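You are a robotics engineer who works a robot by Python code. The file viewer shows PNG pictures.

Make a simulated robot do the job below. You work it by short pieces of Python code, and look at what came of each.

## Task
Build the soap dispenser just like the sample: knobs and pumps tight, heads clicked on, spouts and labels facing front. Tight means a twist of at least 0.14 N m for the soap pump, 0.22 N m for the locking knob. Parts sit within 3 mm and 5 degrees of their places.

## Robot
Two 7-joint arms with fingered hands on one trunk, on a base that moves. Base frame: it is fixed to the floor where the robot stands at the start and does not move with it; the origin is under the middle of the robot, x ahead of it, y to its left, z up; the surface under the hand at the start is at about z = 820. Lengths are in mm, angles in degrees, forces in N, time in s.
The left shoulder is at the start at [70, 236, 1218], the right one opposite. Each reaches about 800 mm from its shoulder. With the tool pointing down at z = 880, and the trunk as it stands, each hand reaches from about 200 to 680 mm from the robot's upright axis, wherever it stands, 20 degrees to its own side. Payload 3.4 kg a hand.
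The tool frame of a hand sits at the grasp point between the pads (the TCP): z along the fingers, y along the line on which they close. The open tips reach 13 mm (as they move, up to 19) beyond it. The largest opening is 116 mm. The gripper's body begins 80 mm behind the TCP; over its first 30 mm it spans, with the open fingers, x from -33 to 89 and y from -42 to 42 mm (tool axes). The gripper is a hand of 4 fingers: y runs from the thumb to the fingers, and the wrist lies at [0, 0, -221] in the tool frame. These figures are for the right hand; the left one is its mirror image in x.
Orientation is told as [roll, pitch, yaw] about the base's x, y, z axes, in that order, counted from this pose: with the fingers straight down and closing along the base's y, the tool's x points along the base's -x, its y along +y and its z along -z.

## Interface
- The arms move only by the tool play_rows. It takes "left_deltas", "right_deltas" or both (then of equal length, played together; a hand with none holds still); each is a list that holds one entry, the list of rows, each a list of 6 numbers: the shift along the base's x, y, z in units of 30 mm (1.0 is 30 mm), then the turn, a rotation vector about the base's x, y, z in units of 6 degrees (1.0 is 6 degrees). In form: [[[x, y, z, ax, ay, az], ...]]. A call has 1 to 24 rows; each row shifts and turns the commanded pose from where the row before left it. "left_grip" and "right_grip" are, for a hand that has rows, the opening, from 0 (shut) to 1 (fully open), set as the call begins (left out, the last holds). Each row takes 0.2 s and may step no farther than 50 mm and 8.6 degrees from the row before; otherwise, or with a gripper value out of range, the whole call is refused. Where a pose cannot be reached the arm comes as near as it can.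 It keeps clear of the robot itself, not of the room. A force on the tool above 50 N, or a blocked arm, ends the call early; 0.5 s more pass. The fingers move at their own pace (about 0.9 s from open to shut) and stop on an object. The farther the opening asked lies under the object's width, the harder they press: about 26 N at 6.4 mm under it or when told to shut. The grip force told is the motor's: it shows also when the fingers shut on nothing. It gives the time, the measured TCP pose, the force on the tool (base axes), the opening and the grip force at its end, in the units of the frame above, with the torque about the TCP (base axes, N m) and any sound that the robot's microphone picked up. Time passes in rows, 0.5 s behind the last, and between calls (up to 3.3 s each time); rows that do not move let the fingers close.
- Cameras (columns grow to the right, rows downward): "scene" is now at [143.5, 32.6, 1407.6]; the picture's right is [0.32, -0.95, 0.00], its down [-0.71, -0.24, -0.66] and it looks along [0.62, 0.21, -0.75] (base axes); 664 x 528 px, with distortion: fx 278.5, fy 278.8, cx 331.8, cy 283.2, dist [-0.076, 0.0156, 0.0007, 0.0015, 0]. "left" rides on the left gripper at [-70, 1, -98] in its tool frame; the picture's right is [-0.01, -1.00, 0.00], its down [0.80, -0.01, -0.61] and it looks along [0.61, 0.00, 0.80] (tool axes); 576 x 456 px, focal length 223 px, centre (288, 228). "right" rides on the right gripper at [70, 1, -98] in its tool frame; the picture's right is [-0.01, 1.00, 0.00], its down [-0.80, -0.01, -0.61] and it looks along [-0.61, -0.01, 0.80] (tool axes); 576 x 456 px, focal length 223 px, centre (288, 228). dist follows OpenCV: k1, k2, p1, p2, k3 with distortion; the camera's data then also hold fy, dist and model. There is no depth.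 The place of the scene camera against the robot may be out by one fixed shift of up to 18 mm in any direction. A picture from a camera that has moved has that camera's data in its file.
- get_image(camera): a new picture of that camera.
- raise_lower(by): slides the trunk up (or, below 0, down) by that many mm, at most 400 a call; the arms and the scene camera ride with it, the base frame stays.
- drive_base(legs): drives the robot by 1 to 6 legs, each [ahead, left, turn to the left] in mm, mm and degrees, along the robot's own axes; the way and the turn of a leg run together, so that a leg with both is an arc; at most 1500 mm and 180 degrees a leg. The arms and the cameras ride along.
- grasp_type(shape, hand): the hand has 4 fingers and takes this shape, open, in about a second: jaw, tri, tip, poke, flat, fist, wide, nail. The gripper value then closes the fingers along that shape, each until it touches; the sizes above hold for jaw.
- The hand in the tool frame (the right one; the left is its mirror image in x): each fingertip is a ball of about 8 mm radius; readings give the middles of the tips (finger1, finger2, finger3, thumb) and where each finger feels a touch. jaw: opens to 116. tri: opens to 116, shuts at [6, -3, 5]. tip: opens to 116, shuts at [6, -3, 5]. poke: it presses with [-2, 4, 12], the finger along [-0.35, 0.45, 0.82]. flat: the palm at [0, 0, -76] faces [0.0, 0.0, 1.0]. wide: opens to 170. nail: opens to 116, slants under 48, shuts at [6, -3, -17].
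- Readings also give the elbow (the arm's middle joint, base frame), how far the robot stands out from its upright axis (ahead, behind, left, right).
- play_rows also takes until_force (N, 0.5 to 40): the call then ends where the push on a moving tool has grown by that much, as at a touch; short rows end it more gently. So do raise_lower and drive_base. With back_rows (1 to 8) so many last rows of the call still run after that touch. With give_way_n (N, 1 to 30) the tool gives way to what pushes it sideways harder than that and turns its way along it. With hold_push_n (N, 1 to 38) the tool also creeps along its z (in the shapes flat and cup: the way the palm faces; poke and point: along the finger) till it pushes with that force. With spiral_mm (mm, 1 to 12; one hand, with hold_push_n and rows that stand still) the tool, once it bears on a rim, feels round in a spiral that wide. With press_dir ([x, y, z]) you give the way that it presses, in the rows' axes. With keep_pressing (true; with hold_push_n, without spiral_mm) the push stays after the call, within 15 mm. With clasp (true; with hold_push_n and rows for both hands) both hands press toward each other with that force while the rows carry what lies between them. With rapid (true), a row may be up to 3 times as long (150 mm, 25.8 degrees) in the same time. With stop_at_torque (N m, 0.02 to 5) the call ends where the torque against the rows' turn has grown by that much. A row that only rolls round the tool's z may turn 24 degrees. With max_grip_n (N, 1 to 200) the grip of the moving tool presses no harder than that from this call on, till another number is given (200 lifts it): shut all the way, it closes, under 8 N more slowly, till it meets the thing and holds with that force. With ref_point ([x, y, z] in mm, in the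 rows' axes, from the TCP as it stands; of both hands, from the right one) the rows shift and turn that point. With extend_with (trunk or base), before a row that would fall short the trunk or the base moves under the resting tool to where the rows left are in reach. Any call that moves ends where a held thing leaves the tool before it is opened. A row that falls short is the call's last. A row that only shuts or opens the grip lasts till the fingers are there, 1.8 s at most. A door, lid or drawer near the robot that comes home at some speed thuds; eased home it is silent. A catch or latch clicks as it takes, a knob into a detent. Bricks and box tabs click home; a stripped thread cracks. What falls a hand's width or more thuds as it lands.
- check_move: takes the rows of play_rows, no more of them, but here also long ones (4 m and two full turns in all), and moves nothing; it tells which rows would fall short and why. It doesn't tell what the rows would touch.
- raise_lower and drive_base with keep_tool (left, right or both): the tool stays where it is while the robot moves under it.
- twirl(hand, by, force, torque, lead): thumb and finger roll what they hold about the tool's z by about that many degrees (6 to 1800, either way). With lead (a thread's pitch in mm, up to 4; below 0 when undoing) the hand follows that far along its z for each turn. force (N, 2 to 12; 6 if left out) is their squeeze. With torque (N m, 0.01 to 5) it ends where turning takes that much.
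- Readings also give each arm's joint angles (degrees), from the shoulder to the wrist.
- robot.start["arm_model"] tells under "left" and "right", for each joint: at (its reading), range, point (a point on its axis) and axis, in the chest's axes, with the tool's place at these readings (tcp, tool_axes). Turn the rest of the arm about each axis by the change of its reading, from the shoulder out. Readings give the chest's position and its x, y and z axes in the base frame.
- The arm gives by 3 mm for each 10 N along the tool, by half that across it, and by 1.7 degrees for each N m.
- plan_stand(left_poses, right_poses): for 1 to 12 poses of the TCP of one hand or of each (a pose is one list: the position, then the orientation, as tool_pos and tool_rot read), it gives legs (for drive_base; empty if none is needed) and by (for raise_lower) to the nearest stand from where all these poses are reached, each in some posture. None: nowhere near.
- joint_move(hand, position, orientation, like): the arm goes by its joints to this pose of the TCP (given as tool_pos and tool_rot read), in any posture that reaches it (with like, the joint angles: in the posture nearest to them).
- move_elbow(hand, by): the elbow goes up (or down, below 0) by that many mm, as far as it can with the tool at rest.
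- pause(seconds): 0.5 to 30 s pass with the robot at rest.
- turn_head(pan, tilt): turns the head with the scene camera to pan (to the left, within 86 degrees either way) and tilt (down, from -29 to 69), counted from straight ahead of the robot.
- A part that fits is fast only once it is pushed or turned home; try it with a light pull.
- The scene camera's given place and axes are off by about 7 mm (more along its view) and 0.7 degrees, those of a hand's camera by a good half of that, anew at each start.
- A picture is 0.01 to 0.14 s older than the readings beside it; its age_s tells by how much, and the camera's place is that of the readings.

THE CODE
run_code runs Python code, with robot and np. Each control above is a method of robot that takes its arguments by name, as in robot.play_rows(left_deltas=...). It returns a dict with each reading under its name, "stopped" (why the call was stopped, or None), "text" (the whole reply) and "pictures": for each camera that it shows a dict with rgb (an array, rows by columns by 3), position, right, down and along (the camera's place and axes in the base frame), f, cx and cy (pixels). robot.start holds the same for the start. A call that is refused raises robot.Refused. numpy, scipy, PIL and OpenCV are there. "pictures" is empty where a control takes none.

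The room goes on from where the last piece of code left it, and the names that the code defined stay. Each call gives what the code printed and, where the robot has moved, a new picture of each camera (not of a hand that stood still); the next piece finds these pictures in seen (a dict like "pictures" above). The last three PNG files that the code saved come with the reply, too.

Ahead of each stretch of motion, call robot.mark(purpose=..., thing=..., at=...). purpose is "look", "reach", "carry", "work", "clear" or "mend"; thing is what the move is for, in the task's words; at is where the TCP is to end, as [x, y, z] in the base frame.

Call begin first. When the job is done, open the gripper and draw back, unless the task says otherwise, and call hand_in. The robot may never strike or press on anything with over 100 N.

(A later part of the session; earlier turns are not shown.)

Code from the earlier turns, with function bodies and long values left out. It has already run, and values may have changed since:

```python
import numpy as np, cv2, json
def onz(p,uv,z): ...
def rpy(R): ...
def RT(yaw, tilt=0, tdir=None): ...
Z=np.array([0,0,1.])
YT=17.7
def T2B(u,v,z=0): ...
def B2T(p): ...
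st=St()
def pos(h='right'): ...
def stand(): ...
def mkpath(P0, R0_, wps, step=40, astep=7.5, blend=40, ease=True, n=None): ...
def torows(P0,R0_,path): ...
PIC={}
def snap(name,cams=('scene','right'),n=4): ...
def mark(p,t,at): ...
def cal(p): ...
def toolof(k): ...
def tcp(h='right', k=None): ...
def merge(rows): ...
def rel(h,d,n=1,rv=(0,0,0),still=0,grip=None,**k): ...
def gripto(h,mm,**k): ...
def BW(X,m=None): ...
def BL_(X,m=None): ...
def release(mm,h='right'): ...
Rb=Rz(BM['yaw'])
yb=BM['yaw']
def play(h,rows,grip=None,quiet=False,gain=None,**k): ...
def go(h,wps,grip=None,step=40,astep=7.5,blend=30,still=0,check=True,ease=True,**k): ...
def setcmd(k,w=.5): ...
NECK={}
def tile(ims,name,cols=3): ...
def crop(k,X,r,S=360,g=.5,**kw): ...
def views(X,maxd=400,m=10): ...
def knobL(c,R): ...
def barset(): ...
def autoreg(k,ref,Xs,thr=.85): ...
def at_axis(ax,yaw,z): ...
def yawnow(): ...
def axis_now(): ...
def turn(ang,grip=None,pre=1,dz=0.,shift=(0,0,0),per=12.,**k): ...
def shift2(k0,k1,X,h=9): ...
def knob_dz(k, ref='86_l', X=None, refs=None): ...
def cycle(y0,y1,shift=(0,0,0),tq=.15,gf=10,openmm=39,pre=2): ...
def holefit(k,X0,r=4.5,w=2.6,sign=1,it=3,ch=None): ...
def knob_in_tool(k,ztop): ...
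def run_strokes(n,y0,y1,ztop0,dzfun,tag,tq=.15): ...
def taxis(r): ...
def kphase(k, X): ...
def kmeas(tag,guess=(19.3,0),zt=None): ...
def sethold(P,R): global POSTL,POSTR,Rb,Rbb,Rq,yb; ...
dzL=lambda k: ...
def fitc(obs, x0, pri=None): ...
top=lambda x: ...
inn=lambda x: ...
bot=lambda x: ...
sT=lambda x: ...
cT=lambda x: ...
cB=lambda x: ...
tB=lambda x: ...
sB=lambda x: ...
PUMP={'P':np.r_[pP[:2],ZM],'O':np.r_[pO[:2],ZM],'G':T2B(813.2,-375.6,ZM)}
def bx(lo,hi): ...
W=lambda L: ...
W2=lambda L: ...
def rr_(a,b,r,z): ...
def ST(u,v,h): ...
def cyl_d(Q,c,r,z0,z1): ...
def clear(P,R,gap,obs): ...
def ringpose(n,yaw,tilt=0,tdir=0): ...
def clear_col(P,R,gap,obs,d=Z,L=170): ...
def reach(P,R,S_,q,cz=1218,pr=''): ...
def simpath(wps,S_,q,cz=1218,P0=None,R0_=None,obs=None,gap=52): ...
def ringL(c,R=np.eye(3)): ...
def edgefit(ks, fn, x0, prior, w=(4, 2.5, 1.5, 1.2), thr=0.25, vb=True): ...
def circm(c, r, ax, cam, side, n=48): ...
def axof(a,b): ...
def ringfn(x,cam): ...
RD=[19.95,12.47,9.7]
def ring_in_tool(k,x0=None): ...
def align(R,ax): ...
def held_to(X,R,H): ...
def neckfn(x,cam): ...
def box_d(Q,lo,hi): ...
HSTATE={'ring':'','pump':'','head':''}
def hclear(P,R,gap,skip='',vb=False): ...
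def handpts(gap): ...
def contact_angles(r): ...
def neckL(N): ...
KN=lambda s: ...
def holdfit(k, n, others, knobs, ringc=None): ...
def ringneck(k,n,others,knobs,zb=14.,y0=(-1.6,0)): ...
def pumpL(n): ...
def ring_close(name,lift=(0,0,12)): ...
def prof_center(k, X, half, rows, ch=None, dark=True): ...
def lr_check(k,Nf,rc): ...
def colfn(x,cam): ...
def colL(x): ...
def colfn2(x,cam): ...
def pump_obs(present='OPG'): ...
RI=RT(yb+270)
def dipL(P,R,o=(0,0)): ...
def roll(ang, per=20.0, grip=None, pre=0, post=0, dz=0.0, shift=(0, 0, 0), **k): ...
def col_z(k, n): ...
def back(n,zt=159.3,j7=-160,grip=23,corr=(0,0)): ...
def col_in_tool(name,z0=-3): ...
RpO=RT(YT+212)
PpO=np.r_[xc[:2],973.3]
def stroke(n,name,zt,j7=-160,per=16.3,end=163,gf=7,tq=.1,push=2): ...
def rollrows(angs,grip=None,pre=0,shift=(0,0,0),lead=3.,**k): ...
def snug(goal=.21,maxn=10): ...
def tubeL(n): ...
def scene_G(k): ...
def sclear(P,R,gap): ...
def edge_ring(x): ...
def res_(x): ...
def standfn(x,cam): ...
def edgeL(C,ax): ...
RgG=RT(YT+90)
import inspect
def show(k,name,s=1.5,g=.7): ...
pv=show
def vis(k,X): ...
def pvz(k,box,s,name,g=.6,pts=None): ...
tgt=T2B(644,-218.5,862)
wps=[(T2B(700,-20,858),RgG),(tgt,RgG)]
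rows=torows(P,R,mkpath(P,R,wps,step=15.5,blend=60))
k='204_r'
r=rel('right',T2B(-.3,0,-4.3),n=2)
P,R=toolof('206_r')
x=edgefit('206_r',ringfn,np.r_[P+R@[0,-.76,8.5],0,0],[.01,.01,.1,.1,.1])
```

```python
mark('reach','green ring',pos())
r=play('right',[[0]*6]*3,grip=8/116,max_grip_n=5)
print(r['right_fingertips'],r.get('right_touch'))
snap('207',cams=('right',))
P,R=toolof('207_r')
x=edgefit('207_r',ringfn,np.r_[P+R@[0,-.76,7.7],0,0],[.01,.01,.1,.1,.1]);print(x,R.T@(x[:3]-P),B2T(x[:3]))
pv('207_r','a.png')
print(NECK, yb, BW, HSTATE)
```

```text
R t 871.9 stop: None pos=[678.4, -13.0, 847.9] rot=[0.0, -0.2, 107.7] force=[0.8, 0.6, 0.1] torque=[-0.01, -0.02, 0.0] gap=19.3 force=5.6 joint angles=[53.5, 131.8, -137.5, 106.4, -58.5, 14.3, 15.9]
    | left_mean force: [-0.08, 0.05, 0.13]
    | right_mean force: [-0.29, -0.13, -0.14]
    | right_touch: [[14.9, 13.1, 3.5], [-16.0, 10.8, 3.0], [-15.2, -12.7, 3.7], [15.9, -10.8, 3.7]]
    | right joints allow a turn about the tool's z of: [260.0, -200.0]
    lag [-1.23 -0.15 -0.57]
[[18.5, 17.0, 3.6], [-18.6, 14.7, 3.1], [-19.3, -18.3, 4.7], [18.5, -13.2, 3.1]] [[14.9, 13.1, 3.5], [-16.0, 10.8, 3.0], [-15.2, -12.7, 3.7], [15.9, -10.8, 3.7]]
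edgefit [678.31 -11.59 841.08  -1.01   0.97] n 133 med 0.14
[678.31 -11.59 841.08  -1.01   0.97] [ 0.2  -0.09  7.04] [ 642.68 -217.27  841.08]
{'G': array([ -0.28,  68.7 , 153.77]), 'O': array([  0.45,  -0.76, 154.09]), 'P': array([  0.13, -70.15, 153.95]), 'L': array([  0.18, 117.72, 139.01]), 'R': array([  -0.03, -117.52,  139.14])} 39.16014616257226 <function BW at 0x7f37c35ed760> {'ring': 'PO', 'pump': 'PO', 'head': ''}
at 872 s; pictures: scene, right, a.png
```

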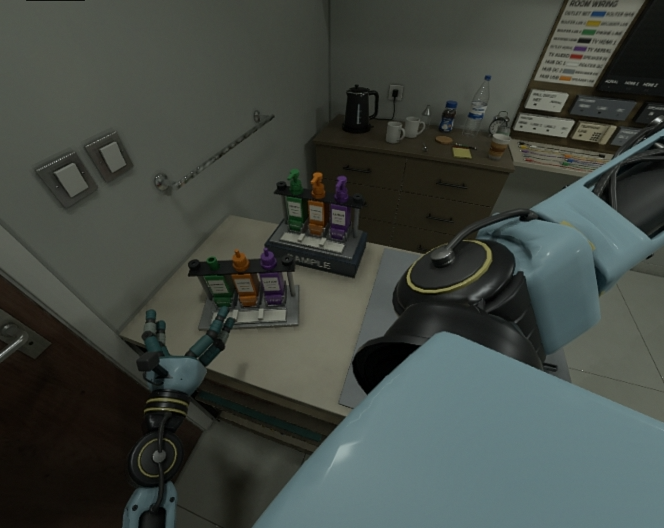

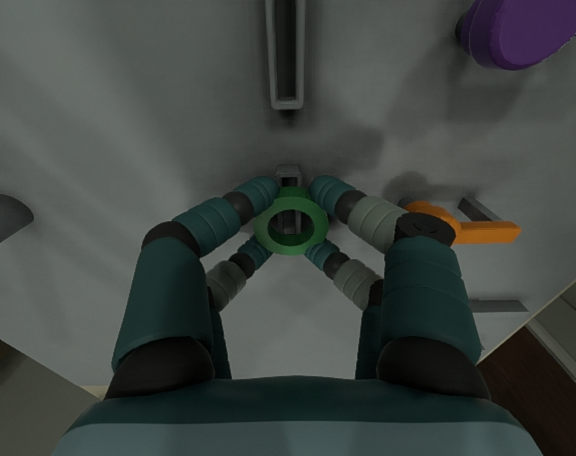

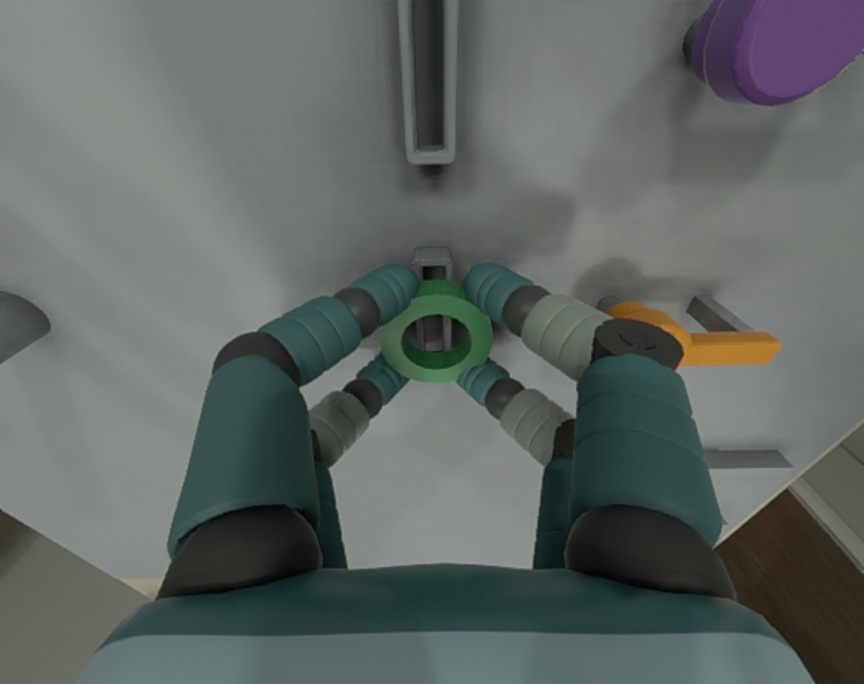

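```python
N=BW(NECK['G']);print(N,B2T(N))
RG=RT(yb+90)
RIT=(np.array([0.2,-0.1,7.0]),np.array([0,0,-1.]))
P0,R0=st.cmd
wps=[(P0+[0,0,30],RgG),(T2B(675,20,930),RgG),(T2B(650,270,1050),RT(yb+85)),(N+Z*60,RG),(N+Z*22,RG)]
path=mkpath(P0,R0,wps,step=24,blend=35)
print(len(path))
for P,R in path: print(B2T(P).round(),hclear(P,R,20),sclear(P,R,20))
rows=torows(P0,R0,path+[(N+Z*(139.5-154-3),RG)])
print(robot.check_move(right_deltas=[merge(rows)])['text'][:600])
```

```text
[422.22 625.85 986.56] [592.51 467.85 986.56]
34
[ 644. -218.  862.] (np.float64(428.4), 'bar') (np.float64(346.8), 'plinth')
[ 646. -203.  878.] (np.float64(414.1), 'bar') (np.float64(335.5), 'plinth')
[ 648. -182.  886.] (np.float64(393.4), 'bar') (np.float64(315.2), 'plinth')
[ 651. -159.  891.] (np.float64(371.3), 'bar') (np.float64(293.5), 'plinth')
[ 654. -136.  896.] (np.float64(349.3), 'bar') (np.float64(272.1), 'plinth')
[ 657. -113.  901.] (np.float64(327.4), 'bar') (np.float64(251.0), 'plinth')
[660. -90. 906.] (np.float64(305.8), 'bar') (np.float64(230.4), 'plinth')
[663. -67. 911.] (np.float64(284.4), 'bar') (np.float64(210.4), 'plinth')
[666. -45. 916.] (np.float64(263.5), 'bar') (np.float64(191.1), 'plinth')
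[669. -22. 921.] (np.float64(243.0), 'bar') (np.float64(172.5), 'plinth')
[672.   1. 926.] (np.float64(223.2), 'bar') (np.float64(155.4), 'plinth')
[673.  23. 933.] (np.float64(205.1), 'bar') (np.float64(141.5), 'plinth')
[672.  45. 942.] (np.float64(189.6), 'bar') (np.float64(132.3), 'plinth')
[670.  66. 952.] (np.float64(172.8), 'bar') (np.float64(128.3), 'plinth')
[668.  88. 962.] (np.float64(152.7), 'bar') (np.float64(128.2), 'plinth')
[666. 109. 973.] (np.float64(132.5), 'bar') (np.float64(130.2), 'stray')
[664. 130. 983.] (np.float64(113.2), 'bar') (np.float64(135.1), 'stray')
[662. 151. 993.] (np.float64(94.9), 'bar') (np.float64(140.2), 'stray')
[ 660.  172. 1003.] (np.float64(79.2), 'bar') (np.float64(144.6), 'sbottles')
[ 658.  193. 1013.] (np.float64(64.1), 'knob-1') (np.float64(146.5), 'sbottles')
[ 656.  214. 1023.] (np.float64(51.8), 'knob-1') (np.float64(148.3), 'sbottles')
[ 653.  236. 1033.] (np.float64(47.7), 'knob-1') (np.float64(150.2), 'sbottles')
[ 651.  257. 1042.] (np.float64(52.1), 'knob-1') (np.float64(152.8), 'sbottles')
[ 646.  280. 1048.] (np.float64(34.8), 'stemP') (np.float64(156.9), 'sbottles')
[ 641.  302. 1049.] (np.float64(21.7), 'stemP') (np.float64(162.7), 'sbottles')
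[ 634.  325. 1049.] (np.float64(19.8), 'stemP') (np.float64(169.2), 'sbottles')
[ 627.  348. 1049.] (np.float64(19.0), 'stemP') (np.float64(175.7), 'sbottles')
[ 621.  370. 1048.] (np.float64(20.9), 'stemO') (np.float64(182.2), 'sbottles')
[ 614.  393. 1048.] (np.float64(20.0), 'stemO') (np.float64(188.7), 'sbottles')
[ 608.  415. 1047.] (np.float64(18.9), 'stemO') (np.float64(195.3), 'sbottles')
[ 601.  438. 1047.] (np.float64(23.8), 'stemO') (np.float64(201.8), 'sbottles')
[ 595.  459. 1038.] (np.float64(35.0), 'stemO') (np.float64(208.5), 'sbottles')
[ 593.  468. 1019.] (np.float64(22.8), 'neckG') (np.float64(209.2), 'stray')
[ 593.  468. 1009.] (np.float64(14.0), 'neckG') (np.float64(203.7), 'stray')
every row is in reach
right fingertips at the last pose, as now bent (base frame): [[421.0, 600.0, 965.0], [399.0, 631.0, 966.0], [424.0, 651.0, 965.0], [444.0, 619.0, 966.0]]
at 872 s; pictures: scene
```

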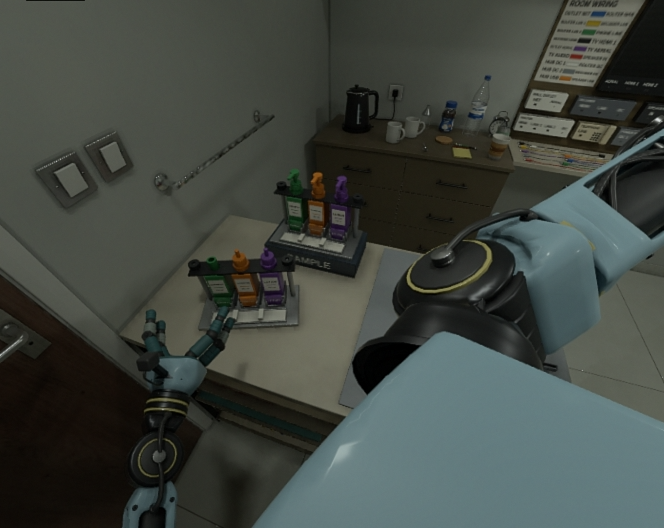

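```python
mark('carry','green ring',N+Z*(-18))
r=go('right',[(P0+[0,0,30],RgG),(T2B(680,90,915),RgG)],step=22,blend=25)
snap('208',cams=('right',),n=1)
o,x=ring_in_tool('208_r')
if o[0][2]<9.5 and r.get('right_touch'):
    r=go('right',[(T2B(668,270,1052),RT(yb+85)),(N+Z*64+Rb@[8,-8,0],RG),(N+Z*22,RG)],step=22,blend=30)
    print(r['right_fingertips'],r.get('right_touch'))
    snap('209',cams=('right','left'))
    o,x=ring_in_tool('209_r')
    pv('209_r','a.png');pv('209_l','b.png')
```

```text
R t 875.9 stop: None pos=[619.1, 293.2, 915.3] rot=[-0.1, 0.1, 107.7] force=[-0.9, 0.7, 1.1] torque=[0.0, -0.02, 0.01] gap=20.0 force=4.9 joint angles=[-2.9, 120.3, -53.3, 113.9, -70.8, 30.2, 76.4]
    | right_touch: [[14.9, 11.9, 4.4], [-16.5, 11.1, 2.5], [-15.0, -13.1, 4.3], [16.0, -10.9, 3.5]]
    | right joints allow a turn about the tool's z of: [180.0, -250.0]
    lag [-1.61  0.89 -0.04]
edgefit [618.72 294.34 906.95  -0.09  -0.94] n 131 med 0.28
ring in tool [-0.71 -0.38  7.67] [ 0.01  0.01 -1.  ] tilt [-0.1 -0.9]
R t 883.1 stop: None pos=[423.7, 626.4, 1008.4] rot=[0.3, 0.0, 129.2] force=[-0.3, 0.0, -0.6] torque=[0.03, 0.03, 0.01] gap=19.4 force=5.5 joint angles=[75.4, 37.2, -67.8, 49.1, -107.2, 92.0, 66.1]
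    | right_touch: [[14.7, 12.0, 3.7], [-15.7, 11.3, 2.2], [-15.5, -12.8, 3.9], [16.4, -11.7, 2.6]]
    | right joints allow a turn about the tool's z of: [110.0, -240.0]
    lag [ 0.69  0.04 -0.43]
[[18.5, 17.0, 3.6], [-18.6, 14.7, 3.1], [-19.6, -17.2, 3.9], [19.3, -13.3, 3.2]] [[14.7, 12.0, 3.7], [-15.7, 11.3, 2.2], [-15.5, -12.8, 3.9], [16.4, -11.7, 2.6]]
edgefit [ 422.44  625.56 1001.      0.05    0.01] n 124 med 0.16
ring in tool [ 0.08 -0.39  6.86] [-0.  0. -1.] tilt [0. 0.]
at 883 s; pictures: scene, right, a.png, b.png
```

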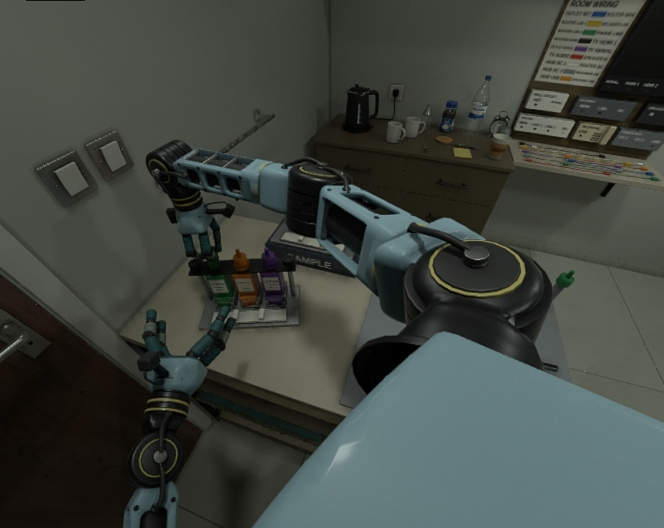

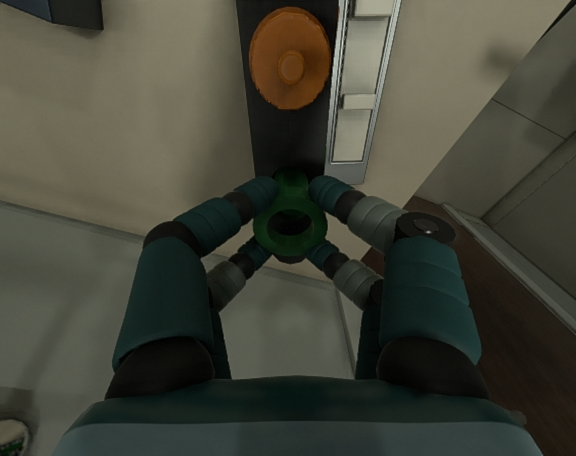

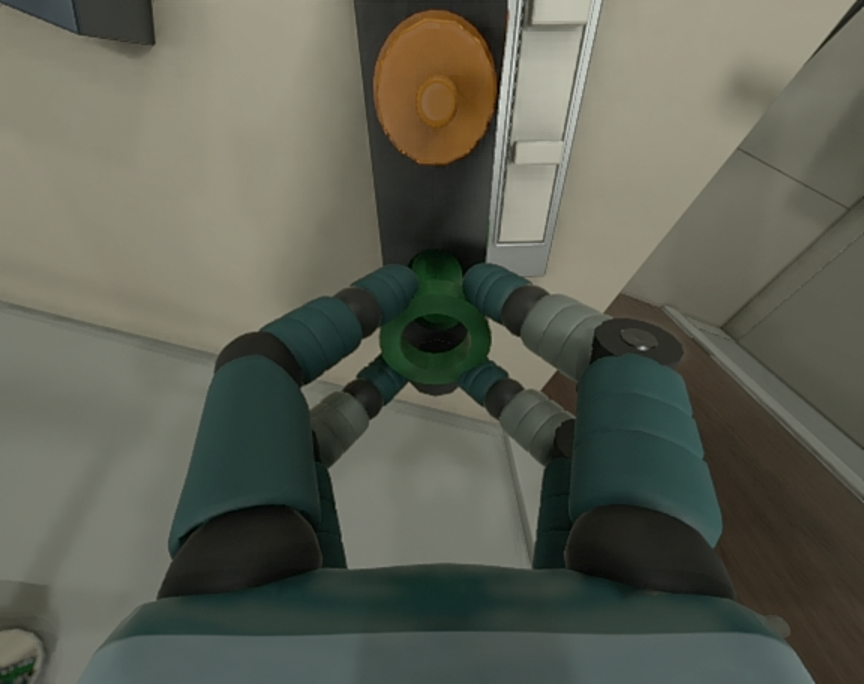

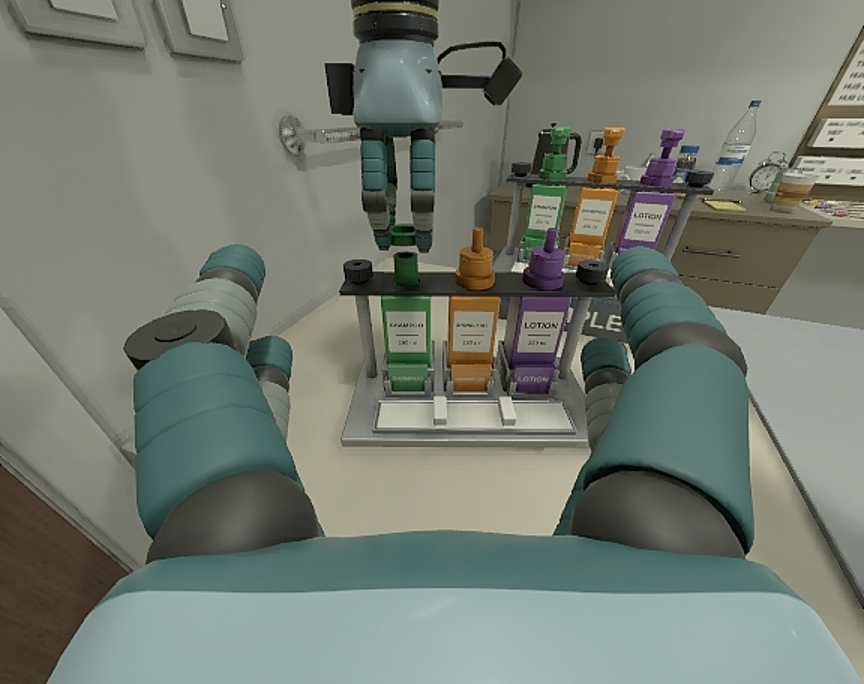

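```python
rc=x[:3].copy()
lr_check('209_l',N,rc)
tile([crop('209_r',N+Z*5,38,S=500,g=.45,lines=None),crop('209_l',N+Z*5,45,S=500,g=.55)],'a.png',2)
```

```text
left cam: neck (np.float64(-0.5), np.float64(23.47)) fingers outer (np.float64(-0.75), np.float64(52.29)) inner (np.float64(-2.22), np.float64(17.44)) => neck - hand b 0.99
at 883 s; pictures: a.png
```

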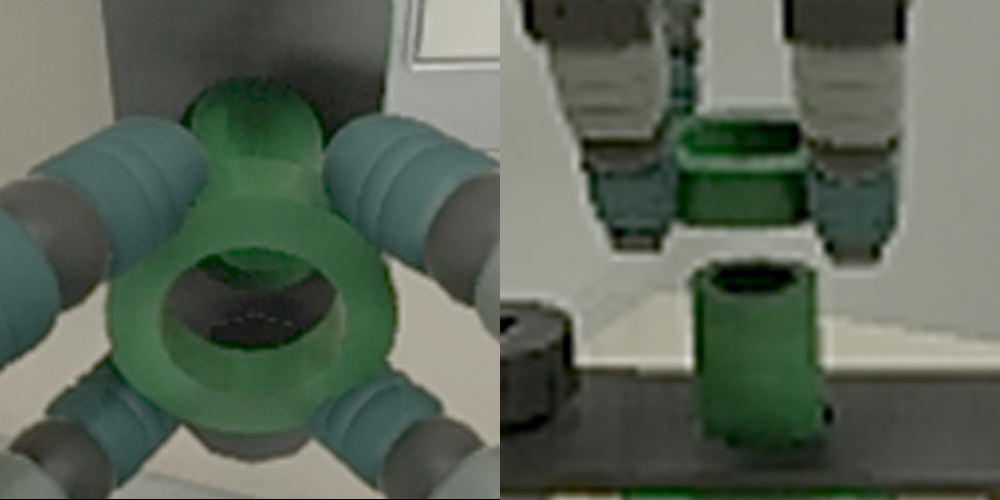

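```python
k='209_r'
def nfn(y,cam):
    c=N+np.r_[Rb[:2,:2]@y[:2],0];o=[]
    L,m=circm(c,12,Z,cam,0,90);d=cam['position']-L
    for h in(0,RD[2]): Q=L+d*((rc[2]+h-L[:,2])/d[:,2])[:,None];m=m&(np.linalg.norm((Q-rc)[:,:2],axis=1)<RD[1]-.7)
    o.append((L,m))
    # body sides
    v=cam['position']-c;v[2]=0;v/=np.linalg.norm(v);s=np.cross(Z,v)
    for sg in(-1,1):
        L=c+sg*11.9*s+1.9*v+Z*np.linspace(-26,-16,16)[:,None];o.append((L,np.ones(len(L),bool)))
    return o
y=edgefit(k,nfn,np.zeros(2),[.05,.05],w=(2.5,1.5,1.2))
Nf=N+np.r_[Rb[:2,:2]@y,0];print('neck-ring',((Nf-rc)@Rb).round(2))
cam=cal(k)
Ls=[L[m] for L,m in nfn(y,cam)]
tile([crop(k,N+Z*5,38,S=600,g=.45,pts=np.vstack(Ls))],'a.png',1)
```

```text
edgefit [-1.07 -0.67] n 51 med 0.13
neck-ring [ -1.05  -0.31 -14.43]
at 883 s; pictures: a.png
```

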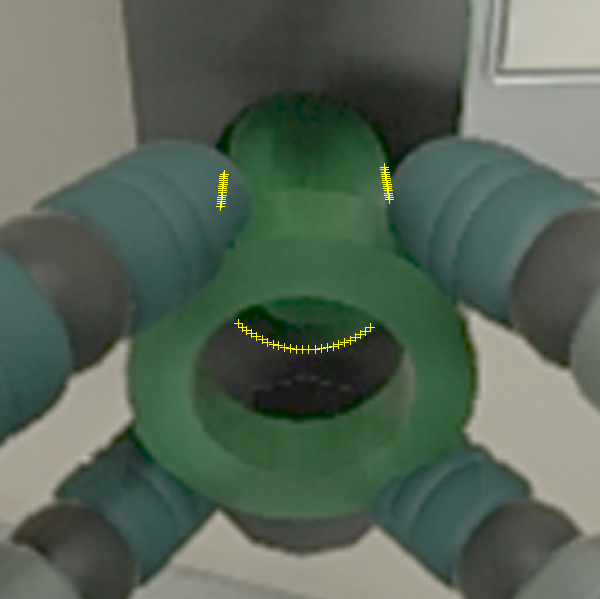

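```python
setcmd(k,.6)
P,R=toolof(k)
r=go('right',[(P+Rb@[-.9,.3,-11.5],RG)],step=5)
snap('210',cams=('right','left'))
k='210_r'
o,x=ring_in_tool(k);rc=x[:3].copy()
y=edgefit(k,nfn,y,[.05,.05],w=(2.5,1.5,1.2))
Nf=N+np.r_[Rb[:2,:2]@y,0];print('neck-ring',((Nf-rc)@Rb).round(2))
lr_check('210_l',N,rc)
Ls=[L[m] for L,m in nfn(y,cal(k))]
tile([crop(k,N+Z*0,35,S=500,g=.45,pts=np.vstack(Ls)),crop('210_l',N+Z*0,40,S=500,g=.55)],'a.png',2)
```

```text
R t 884.6 stop: None pos=[421.4, 625.4, 997.6] rot=[0.3, 0.0, 129.2] force=[-0.1, -0.4, 0.5] torque=[0.01, 0.01, 0.03] gap=19.4 force=5.4 joint angles=[74.3, 37.0, -68.0, 49.0, -107.3, 90.8, 66.2]
    | right_touch: [[14.4, 13.0, 4.7], [-17.2, 10.6, 2.2], [-14.8, -13.5, 4.4], [16.0, -11.6, 3.2]]
    | right joints allow a turn about the tool's z of: [110.0, -240.0]
    lag [-0.75  0.18  0.93]
edgefit [419.87 625.14 990.14   0.08   0.34] n 125 med 0.16
ring in tool [ 0.13 -0.34  6.84] [-0.01 -0.   -1.  ] tilt [0.1 0.3]
edgefit [-1.91  0.66] n 56 med 0.16
neck-ring [ 0.36 -0.28 -3.58]
left cam: neck (np.float64(-0.47), np.float64(23.25)) fingers outer (np.float64(-0.08), np.float64(53.09)) inner (np.float64(1.0), np.float64(20.6)) => neck - hand b -0.93
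at 885 s; pictures: scene, right, a.png
```

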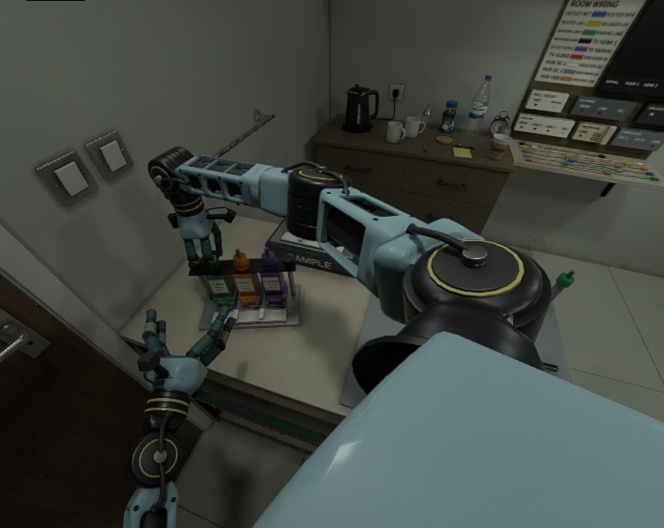

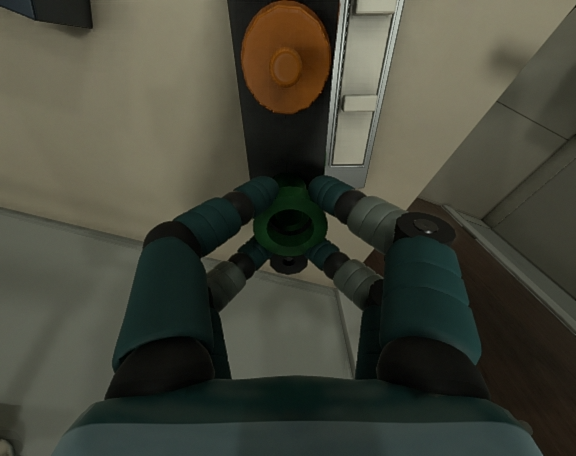

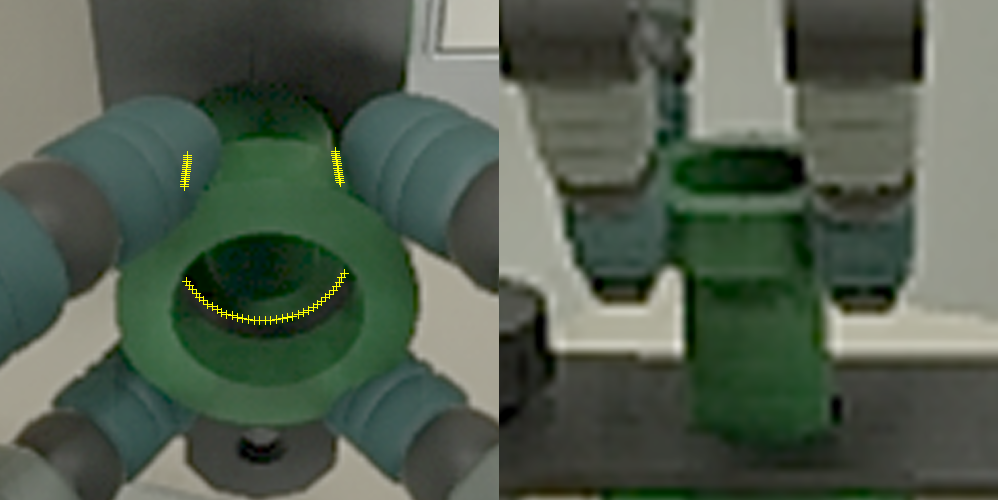

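```python
setcmd(k,.6)
P,R=toolof(k)
print(BL_(P))
r=go('right',[(P+Rb@[.4,-.4,-3],RG),(P+Rb@[.4,-.4,-26],RG)],step=3,blend=0,until_force=2.5)
print(BL_(pos()),r['right_fingertips'],r.get('right_touch'))
snap('211',cams=('right','left'))
k='211_r'
o,x=ring_in_tool(k);print(BL_(x[:3]))
tile([crop(k,N-Z*15,40,S=500,g=.45),crop('211_l',N-Z*15,40,S=500,g=.55)],'a.png',2)
```

```text
[ -2.86  69.76 164.19]
R t 887.2 stop: None pos=[420.9, 625.8, 971.6] rot=[-0.2, -0.1, 129.3] force=[0.5, -0.5, 1.5] torque=[0.02, 0.01, 0.03] gap=19.4 force=5.1 joint angles=[72.2, 36.1, -68.6, 47.2, -107.9, 87.6, 65.5]
    | right_touch: [[15.3, 13.4, 4.9], [-16.6, 10.7, 2.6], [-15.0, -14.6, 4.9], [15.9, -11.4, 2.8]]
    | right joints allow a turn about the tool's z of: [110.0, -230.0]
    lag [0.92 0.42 0.33]
[ -1.34  69.5  138.81] [[19.3, 16.9, 3.2], [-18.6, 14.7, 3.1], [-19.6, -17.2, 3.9], [19.3, -13.3, 3.2]] [[15.3, 13.4, 4.9], [-16.6, 10.7, 2.6], [-15.0, -14.6, 4.9], [15.9, -11.4, 2.8]]
edgefit [422.14 624.34 965.08  -0.51   1.83] n 101 med 0.23
ring in tool [ 1.16 -0.3   5.95] [-0.03 -0.02 -1.  ] tilt [-0.5  1.8]
[ -1.3   67.58 132.29]
at 887 s; pictures: scene, right, a.png
```

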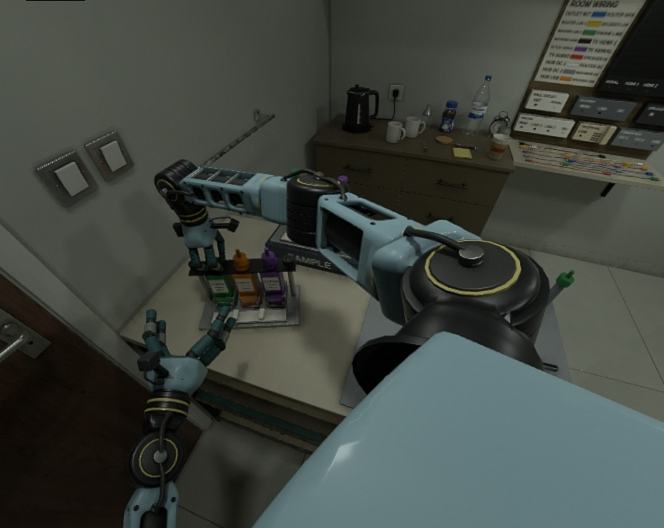

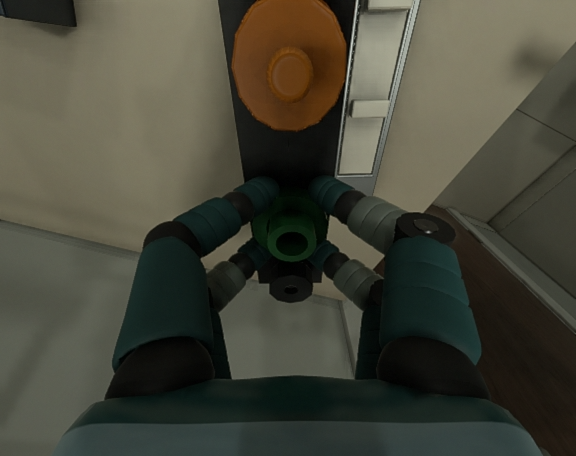

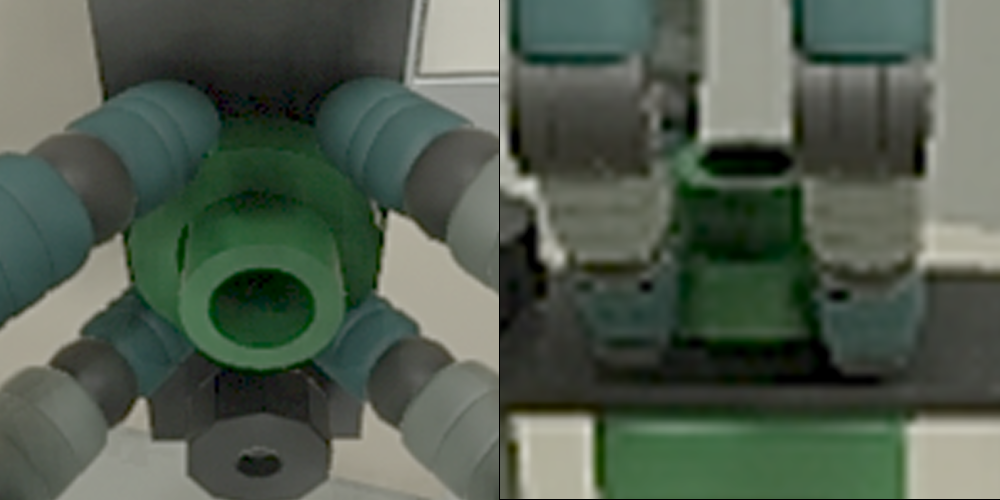

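```python
mark('clear','green ring',N+Z*60)
release(31)
HSTATE['ring']='POG'
snap('212',cams=('right','left'))
tile([crop('212_r',N-Z*15,40,S=500,g=.45),crop('212_l',N-Z*15,60,S=500,g=.55)],'a.png',2)
print(PUMP, RpO, PpO, B2T(PpO), yawnow())
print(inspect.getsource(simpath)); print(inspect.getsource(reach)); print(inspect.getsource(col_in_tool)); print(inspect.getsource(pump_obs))
```

```text
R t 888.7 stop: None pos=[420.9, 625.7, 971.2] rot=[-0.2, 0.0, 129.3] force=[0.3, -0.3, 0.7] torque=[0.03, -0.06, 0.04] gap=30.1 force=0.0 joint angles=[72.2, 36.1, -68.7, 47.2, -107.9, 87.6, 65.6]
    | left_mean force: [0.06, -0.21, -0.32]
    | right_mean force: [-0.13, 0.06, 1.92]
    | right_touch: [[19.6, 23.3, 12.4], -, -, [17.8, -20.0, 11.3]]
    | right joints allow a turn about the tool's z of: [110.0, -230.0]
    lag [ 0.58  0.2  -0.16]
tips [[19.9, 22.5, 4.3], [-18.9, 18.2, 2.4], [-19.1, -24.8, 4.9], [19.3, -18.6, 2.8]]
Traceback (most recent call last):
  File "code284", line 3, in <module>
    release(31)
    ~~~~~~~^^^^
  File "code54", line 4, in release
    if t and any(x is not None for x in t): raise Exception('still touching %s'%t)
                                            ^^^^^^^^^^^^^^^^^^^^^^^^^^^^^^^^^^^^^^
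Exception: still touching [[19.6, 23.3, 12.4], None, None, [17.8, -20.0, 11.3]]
at 889 s; pictures: scene, right
```

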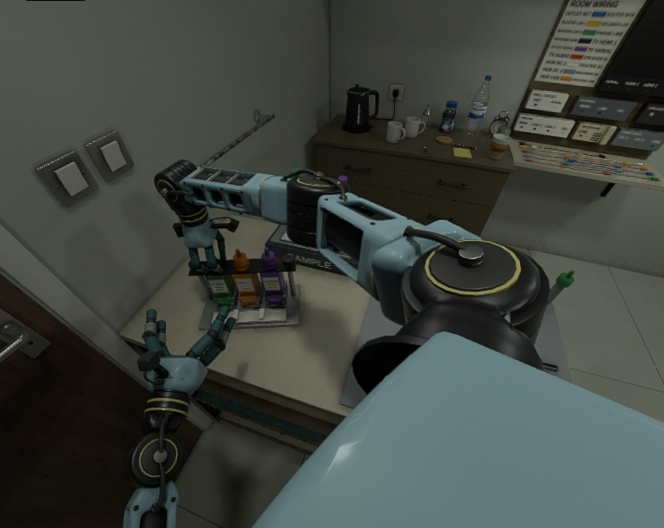

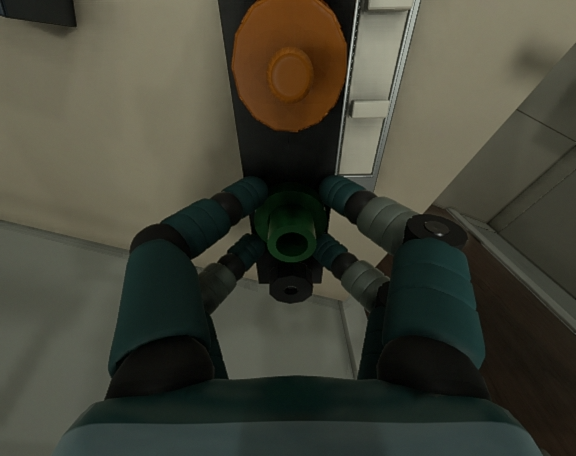

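```python
HSTATE['ring']='POG'
snap('212',cams=('right','left'))
tile([crop('212_r',N-Z*15,40,S=500,g=.45),crop('212_l',N-Z*15,60,S=500,g=.55)],'a.png',2)
print(PUMP, rpy(RpO), PpO, B2T(PpO), yawnow())
```

```text
{'P': array([864.35, -36.03, 829.  ]), 'O': array([840.01,  39.59, 829.  ]), 'G': array([ 889.14, -111.79,  829.  ])} [   0.     0.  -130.3] [840.4   40.02 973.3 ] [ 812.78 -217.38  973.3 ] 129.3
at 889 s; pictures: a.png
```

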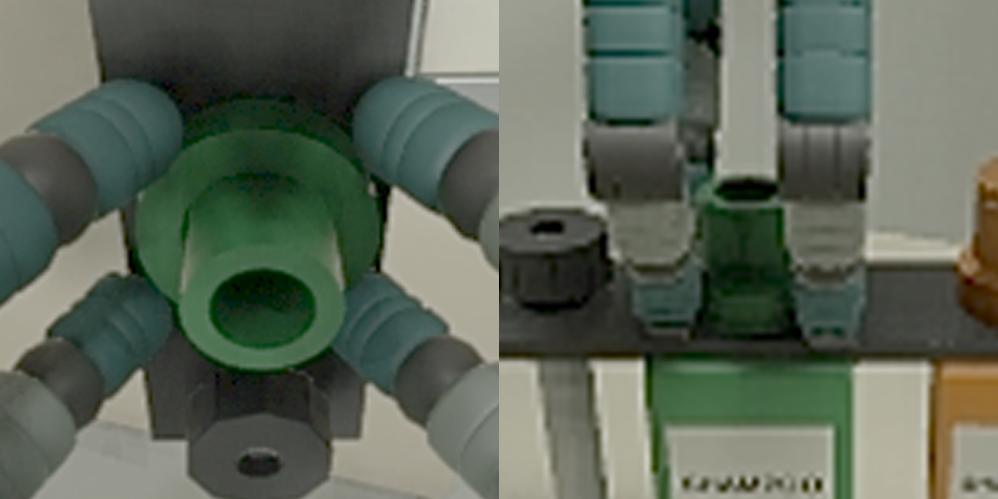

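```python
S_=stand();q=np.array(st.r['right_joint angles']);cz=st.r['chest position'][2];print(S_,cz,st.r['chest position'])
RpG=RT(YT+210);PpG=PUMP['G']*[1,1,0]+Z*973.4
P0,R0=tcp()
wps=[(P0+Z*85,R0),(T2B(680,230,1065),RT(150)),(T2B(775,-20,1060),RT(190)),(T2B(813,-300,1045),RpG),(PpG+Z*50,RpG),(PpG,RpG)]
q1=simpath(wps,S_,q,cz,P0,R0,pump_obs('G'),30)
for czz in (1250,1277,1300):
    print(czz)
    reach(PpG,RpG,S_,q1,czz,'pump');reach(PpG+Z*175,RpG,S_,q1,czz,'pump up')
    reach(N+Z*150,RI,S_,np.r_[q[:6],-110],czz,'neck up');reach(N+Z*2,RI,S_,np.r_[q[:6],-110],czz,'neck')
rows=torows(P0,R0,mkpath(P0,R0,wps+[(PpG+Z*175,RpG)],step=40))
print(len(rows),robot.check_move(right_deltas=[merge(rows)])['text'][:600])
```

```text
[131.4 -15.5  96. ] 1276.5 [132.0, -12.3, 1276.5]
[[  75.   35.  -69.   45. -108.   90.   65.    0.  555.  632.]
 [  76.   49.  -66.   65. -104.   98.   66.    0.  517.  598.]
 [  70.   70.  -64.   88.  -97.   97.   60.    0.  457.  506.]
 [  66.   91.  -65.  101.  -89.   91.   46.    0.  413.  420.]
 [  66.  110.  -71.  107.  -84.   84.   20.    0.  390.  329.]
 [  69.  124.  -79.  106.  -81.   81.  -11.    0.  392.  234.]
 [  72.  134.  -86.  101.  -79.   79.  -42.    0.  412.  148.]
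 [  76.  142.  -91.   93.  -79.   80.  -72.    0.  440.   76.]
 [  80.  144.  -95.   77.  -79.   81. -103.    0.  487.   61.]
 [  85.  140.  -99.   53.  -80.   83. -130.    0.  543.   19.]]
last [  96.  134. -107.   36.  -82.   79. -140.    0.  567.    5.] max err 0.0 min clear 5.2
1250
pump       [  92.  135. -104.   39.  -81.   81. -139.] err 0.0 d 564 elbow [ 538. -252. 1237.] sh [ 367.  -37. 1250.]
pump up    [  69.  133.  -80.   28.  -79.  100. -144.] err 0.0 d 574 elbow [ 552. -231. 1313.] sh [ 367.  -37. 1250.]
neck up    [  93.   31.  -67.   39. -108.  108. -118.] err 0.0 d 563 elbow [ 533.  181. 1275.] sh [ 367.  -37. 1250.]
neck       [  77.   35.  -68.   45. -108.   93. -115.] err 0.0 d 554 elbow [ 546.  167. 1205.] sh [ 367.  -37. 1250.]
1277
pump       [  96.  134. -107.   36.  -82.   79. -140.] err 0.0 d 567 elbow [ 543. -246. 1250.] sh [ 367.  -37. 1277.]
pump up    [  74.  135.  -83.   34.  -80.   97. -141.] err 0.0 d 568 elbow [ 543. -242. 1329.] sh [ 367.  -37. 1277.]
neck up    [  89.   33.  -65.   42. -109.  106. -117.] err 0.0 d 559 elbow [ 540.  177. 1285.] sh [ 367.  -37. 1277.]
neck       [  75.   34.  -69.   44. -108.   89. -116.] err 0.0 d 557 elbow [ 543.  167. 1223.] sh [ 367.  -37. 1277.]
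1300
pump       [ 101.  133. -111.   32.  -83.   77. -142.] err 0.0 d 571 elbow [ 549. -239. 1259.] sh [ 367.  -37. 1300.]
pump up    [  76.  136.  -86.   37.  -80.   94. -140.] err 0.0 d 565 elbow [ 538. -248. 1343.] sh [ 367.  -37. 1300.]
neck up    [  86.   34.  -64.   44. -110.  104. -116.] err 0.0 d 556 elbow [ 544.  174. 1295.] sh [ 367.  -37. 1300.]
neck       [  73.   33.  -69.   41. -108.   86. -117.] err 0.0 d 560 elbow [ 538.  169. 1237.] sh [ 367.  -37. 1300.]
30 every row is in reach
right fingertips at the last pose, as now bent (base frame): [[918.0, -113.0, 1144.0], [890.0, -139.0, 1145.0], [859.0, -110.0, 1144.0], [888.0, -86.0, 1145.0]]
at 889 s; pictures: scene
```

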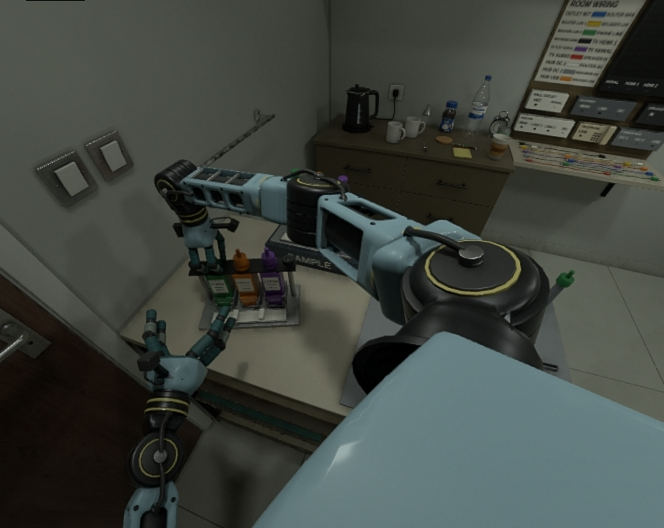

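```python
RpG=RT(YT+203)
st.cmd=(P0,R0)
wps=[(P0+Z*95,R0),(T2B(690,230,1068),RT(150)),(T2B(780,-20,1060),RT(185)),(T2B(813,-300,1048),RpG),(PpG+Z*62,RpG),(PpG+Z*38,RpG)]
path=mkpath(P0,R0,wps,step=46,blend=35)
print(len(path),min(hclear(P,R,31) for P,R in path[1:]),min(sclear(P,R,31) for P,R in path),min(clear(P,R,31,pump_obs('G')) for P,R in path))
mark('reach','green soap pump',PpG)
r=go('right',wps,step=46,blend=35)
snap('213',cams=('right','left','scene'))
k='213_r';P,R=toolof(k)
x=edgefit(k,colfn2,np.r_[PpG[:2],977,20,21.5],[.01,.01,.3,.5,.5],w=(5,3,1.5,1.2));print(B2T(x[:3]),R.T@(x[:3]-P))
tile([crop(k,x[:3],45,S=500,g=.5,pts=np.vstack([L[m] for L,m in colfn2(x,cal(k))])),crop('213_l',N-Z*15,60,S=500,g=.55)],'a.png',2)
```

```text
23 (np.float64(39.6), 'stemP') (np.float64(77.0), 'sbottles') 18.213312378708977
R t 894.6 stop: None pos=[886.8, -114.6, 1011.1] rot=[0.0, 0.0, -139.5] force=[0.3, 1.2, -0.8] torque=[-0.04, -0.01, 0.03] gap=30.4 force=0.0 joint angles=[88.1, 135.5, -105.5, 38.0, -75.8, 80.6, -133.2]
    | right joints allow a turn about the tool's z of: [310.0, -40.0]
    lag [-2.45 -2.31 -0.17]
edgefit [ 889.32 -110.98  977.41   17.54   22.1 ] n 89 med 0.18
[ 813.48 -376.11  977.41] [ 3.83 -0.23 33.95]
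at 895 s; pictures: scene, right, a.png
```

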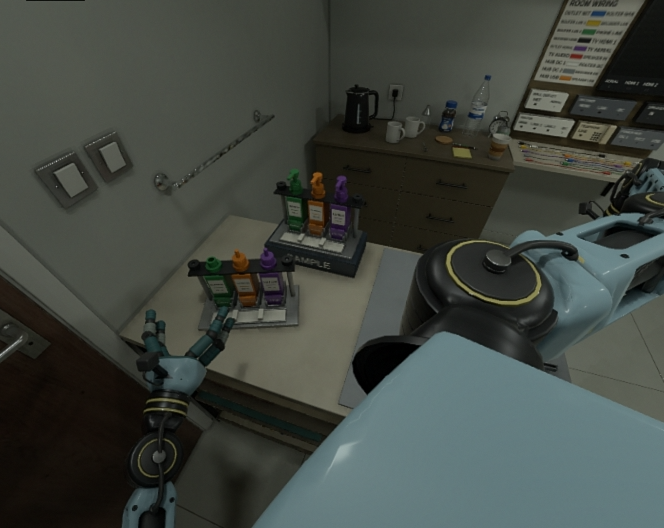

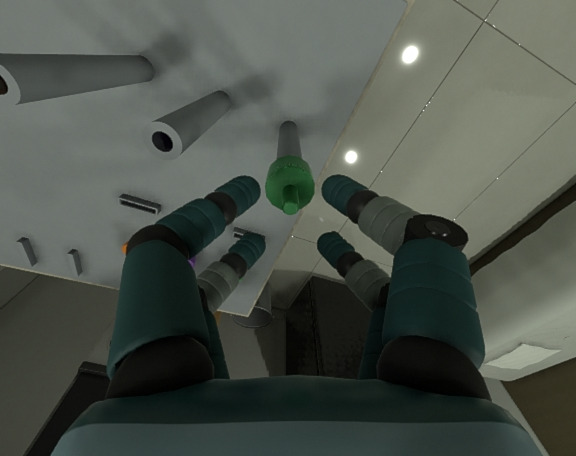

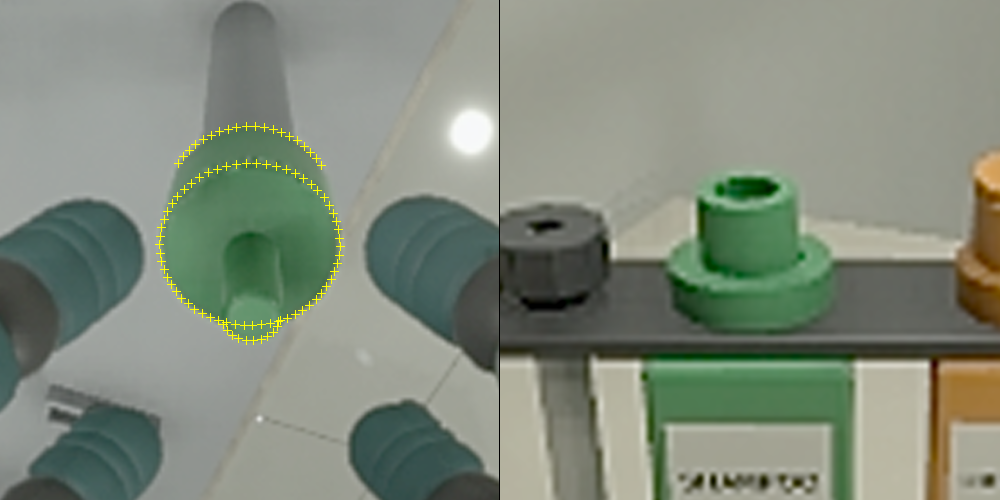

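```python
setcmd(k,.6)
tg=np.r_[x[:2],973.8]
r=go('right',[(tg+Z*22,RpG),(tg,RpG)],step=10,blend=6)
x,o,P,R=col_in_tool('214',-3)
tile([crop('214_r',x[:3],45,S=500,g=.5,pts=np.vstack([L[m] for L,m in colfn2(x,cal('214_r'))]))],'a.png',1)
```

```text
R t 895.9 stop: None pos=[891.6, -110.2, 973.8] rot=[0.0, 0.0, -139.4] force=[0.3, -0.5, 0.1] torque=[-0.02, -0.02, -0.01] gap=30.4 force=0.1 joint angles=[94.9, 132.3, -110.9, 32.3, -77.0, 77.9, -135.2]
    | right joints allow a turn about the tool's z of: [310.0, -30.0]
    lag [ 1.28  0.74 -0.35]
collar top in tool [-1.48  1.07 -3.05] local [-104.2 -798.3  143.4]
at 896 s; pictures: scene, right, a.png
```

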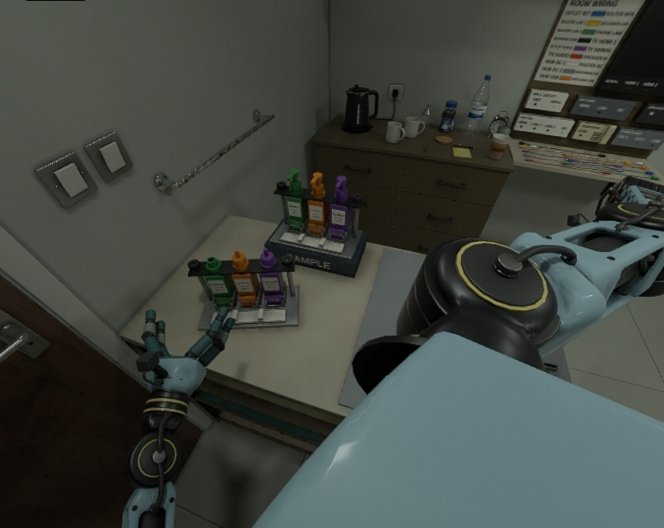

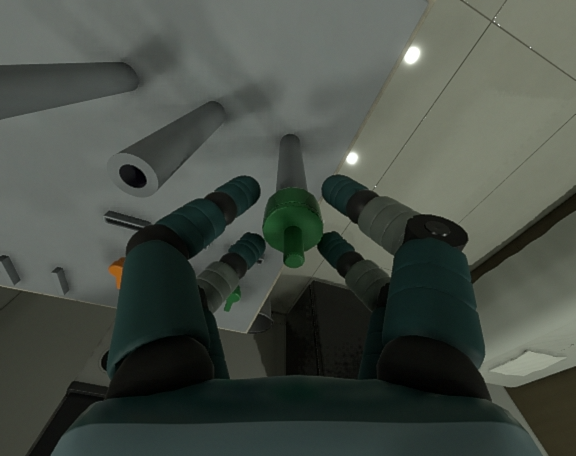

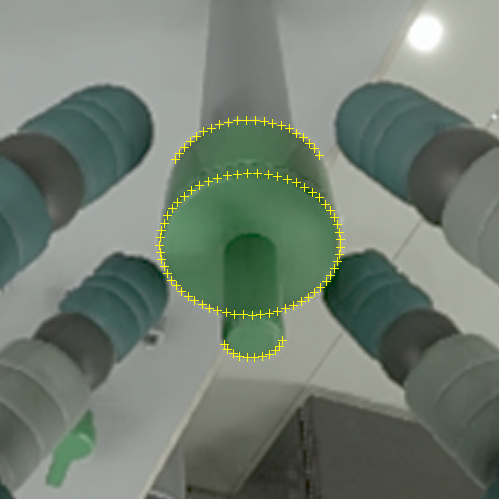

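```python
sh=R@[o[0],o[1],0]*.7
r=play('right',[np.r_[sh/30,0,0,0].tolist()]+[[0]*6]*5,grip=0,max_grip_n=6)
print(r['right_fingertips'],contact_angles(r))
x,o,P,R=col_in_tool('215',-3)
tile([crop('215_r',x[:3],45,S=500,g=.5,pts=np.vstack([L[m] for L,m in colfn2(x,cal('215_r'))]))],'a.png',1)
```

```text
R t 897.5 stop: None pos=[891.9, -111.9, 973.9] rot=[0.0, 0.1, -139.5] force=[-0.4, -0.6, 0.5] torque=[-0.01, 0.01, -0.02] gap=8.8 force=5.8 joint angles=[95.1, 132.1, -110.9, 31.6, -77.0, 78.0, -135.7]
    | left_mean force: [-0.21, -0.15, 0.02]
    | right_mean force: [0.02, 0.02, 0.21]
    | right_touch: [[14.1, 8.8, 4.0], [-13.4, 10.6, 5.3], [-14.0, -7.3, 3.5], [14.2, -8.0, 4.4]]
    | right joints allow a turn about the tool's z of: [310.0, -30.0]
    lag [ 1.97 -0.22 -0.48]
[[19.8, 13.9, 4.0], [-19.2, 11.7, 5.6], [-19.0, -11.1, 4.1], [18.7, -9.9, 4.2]] [(0.0, 7.6), (-0.3, 5.9), (-0.6, 6.3), (0.2, 4.9)]
collar top in tool [-0.33  1.14 -3.72] local [-103.4 -801.   143.4]
at 898 s; pictures: scene, right, a.png
```

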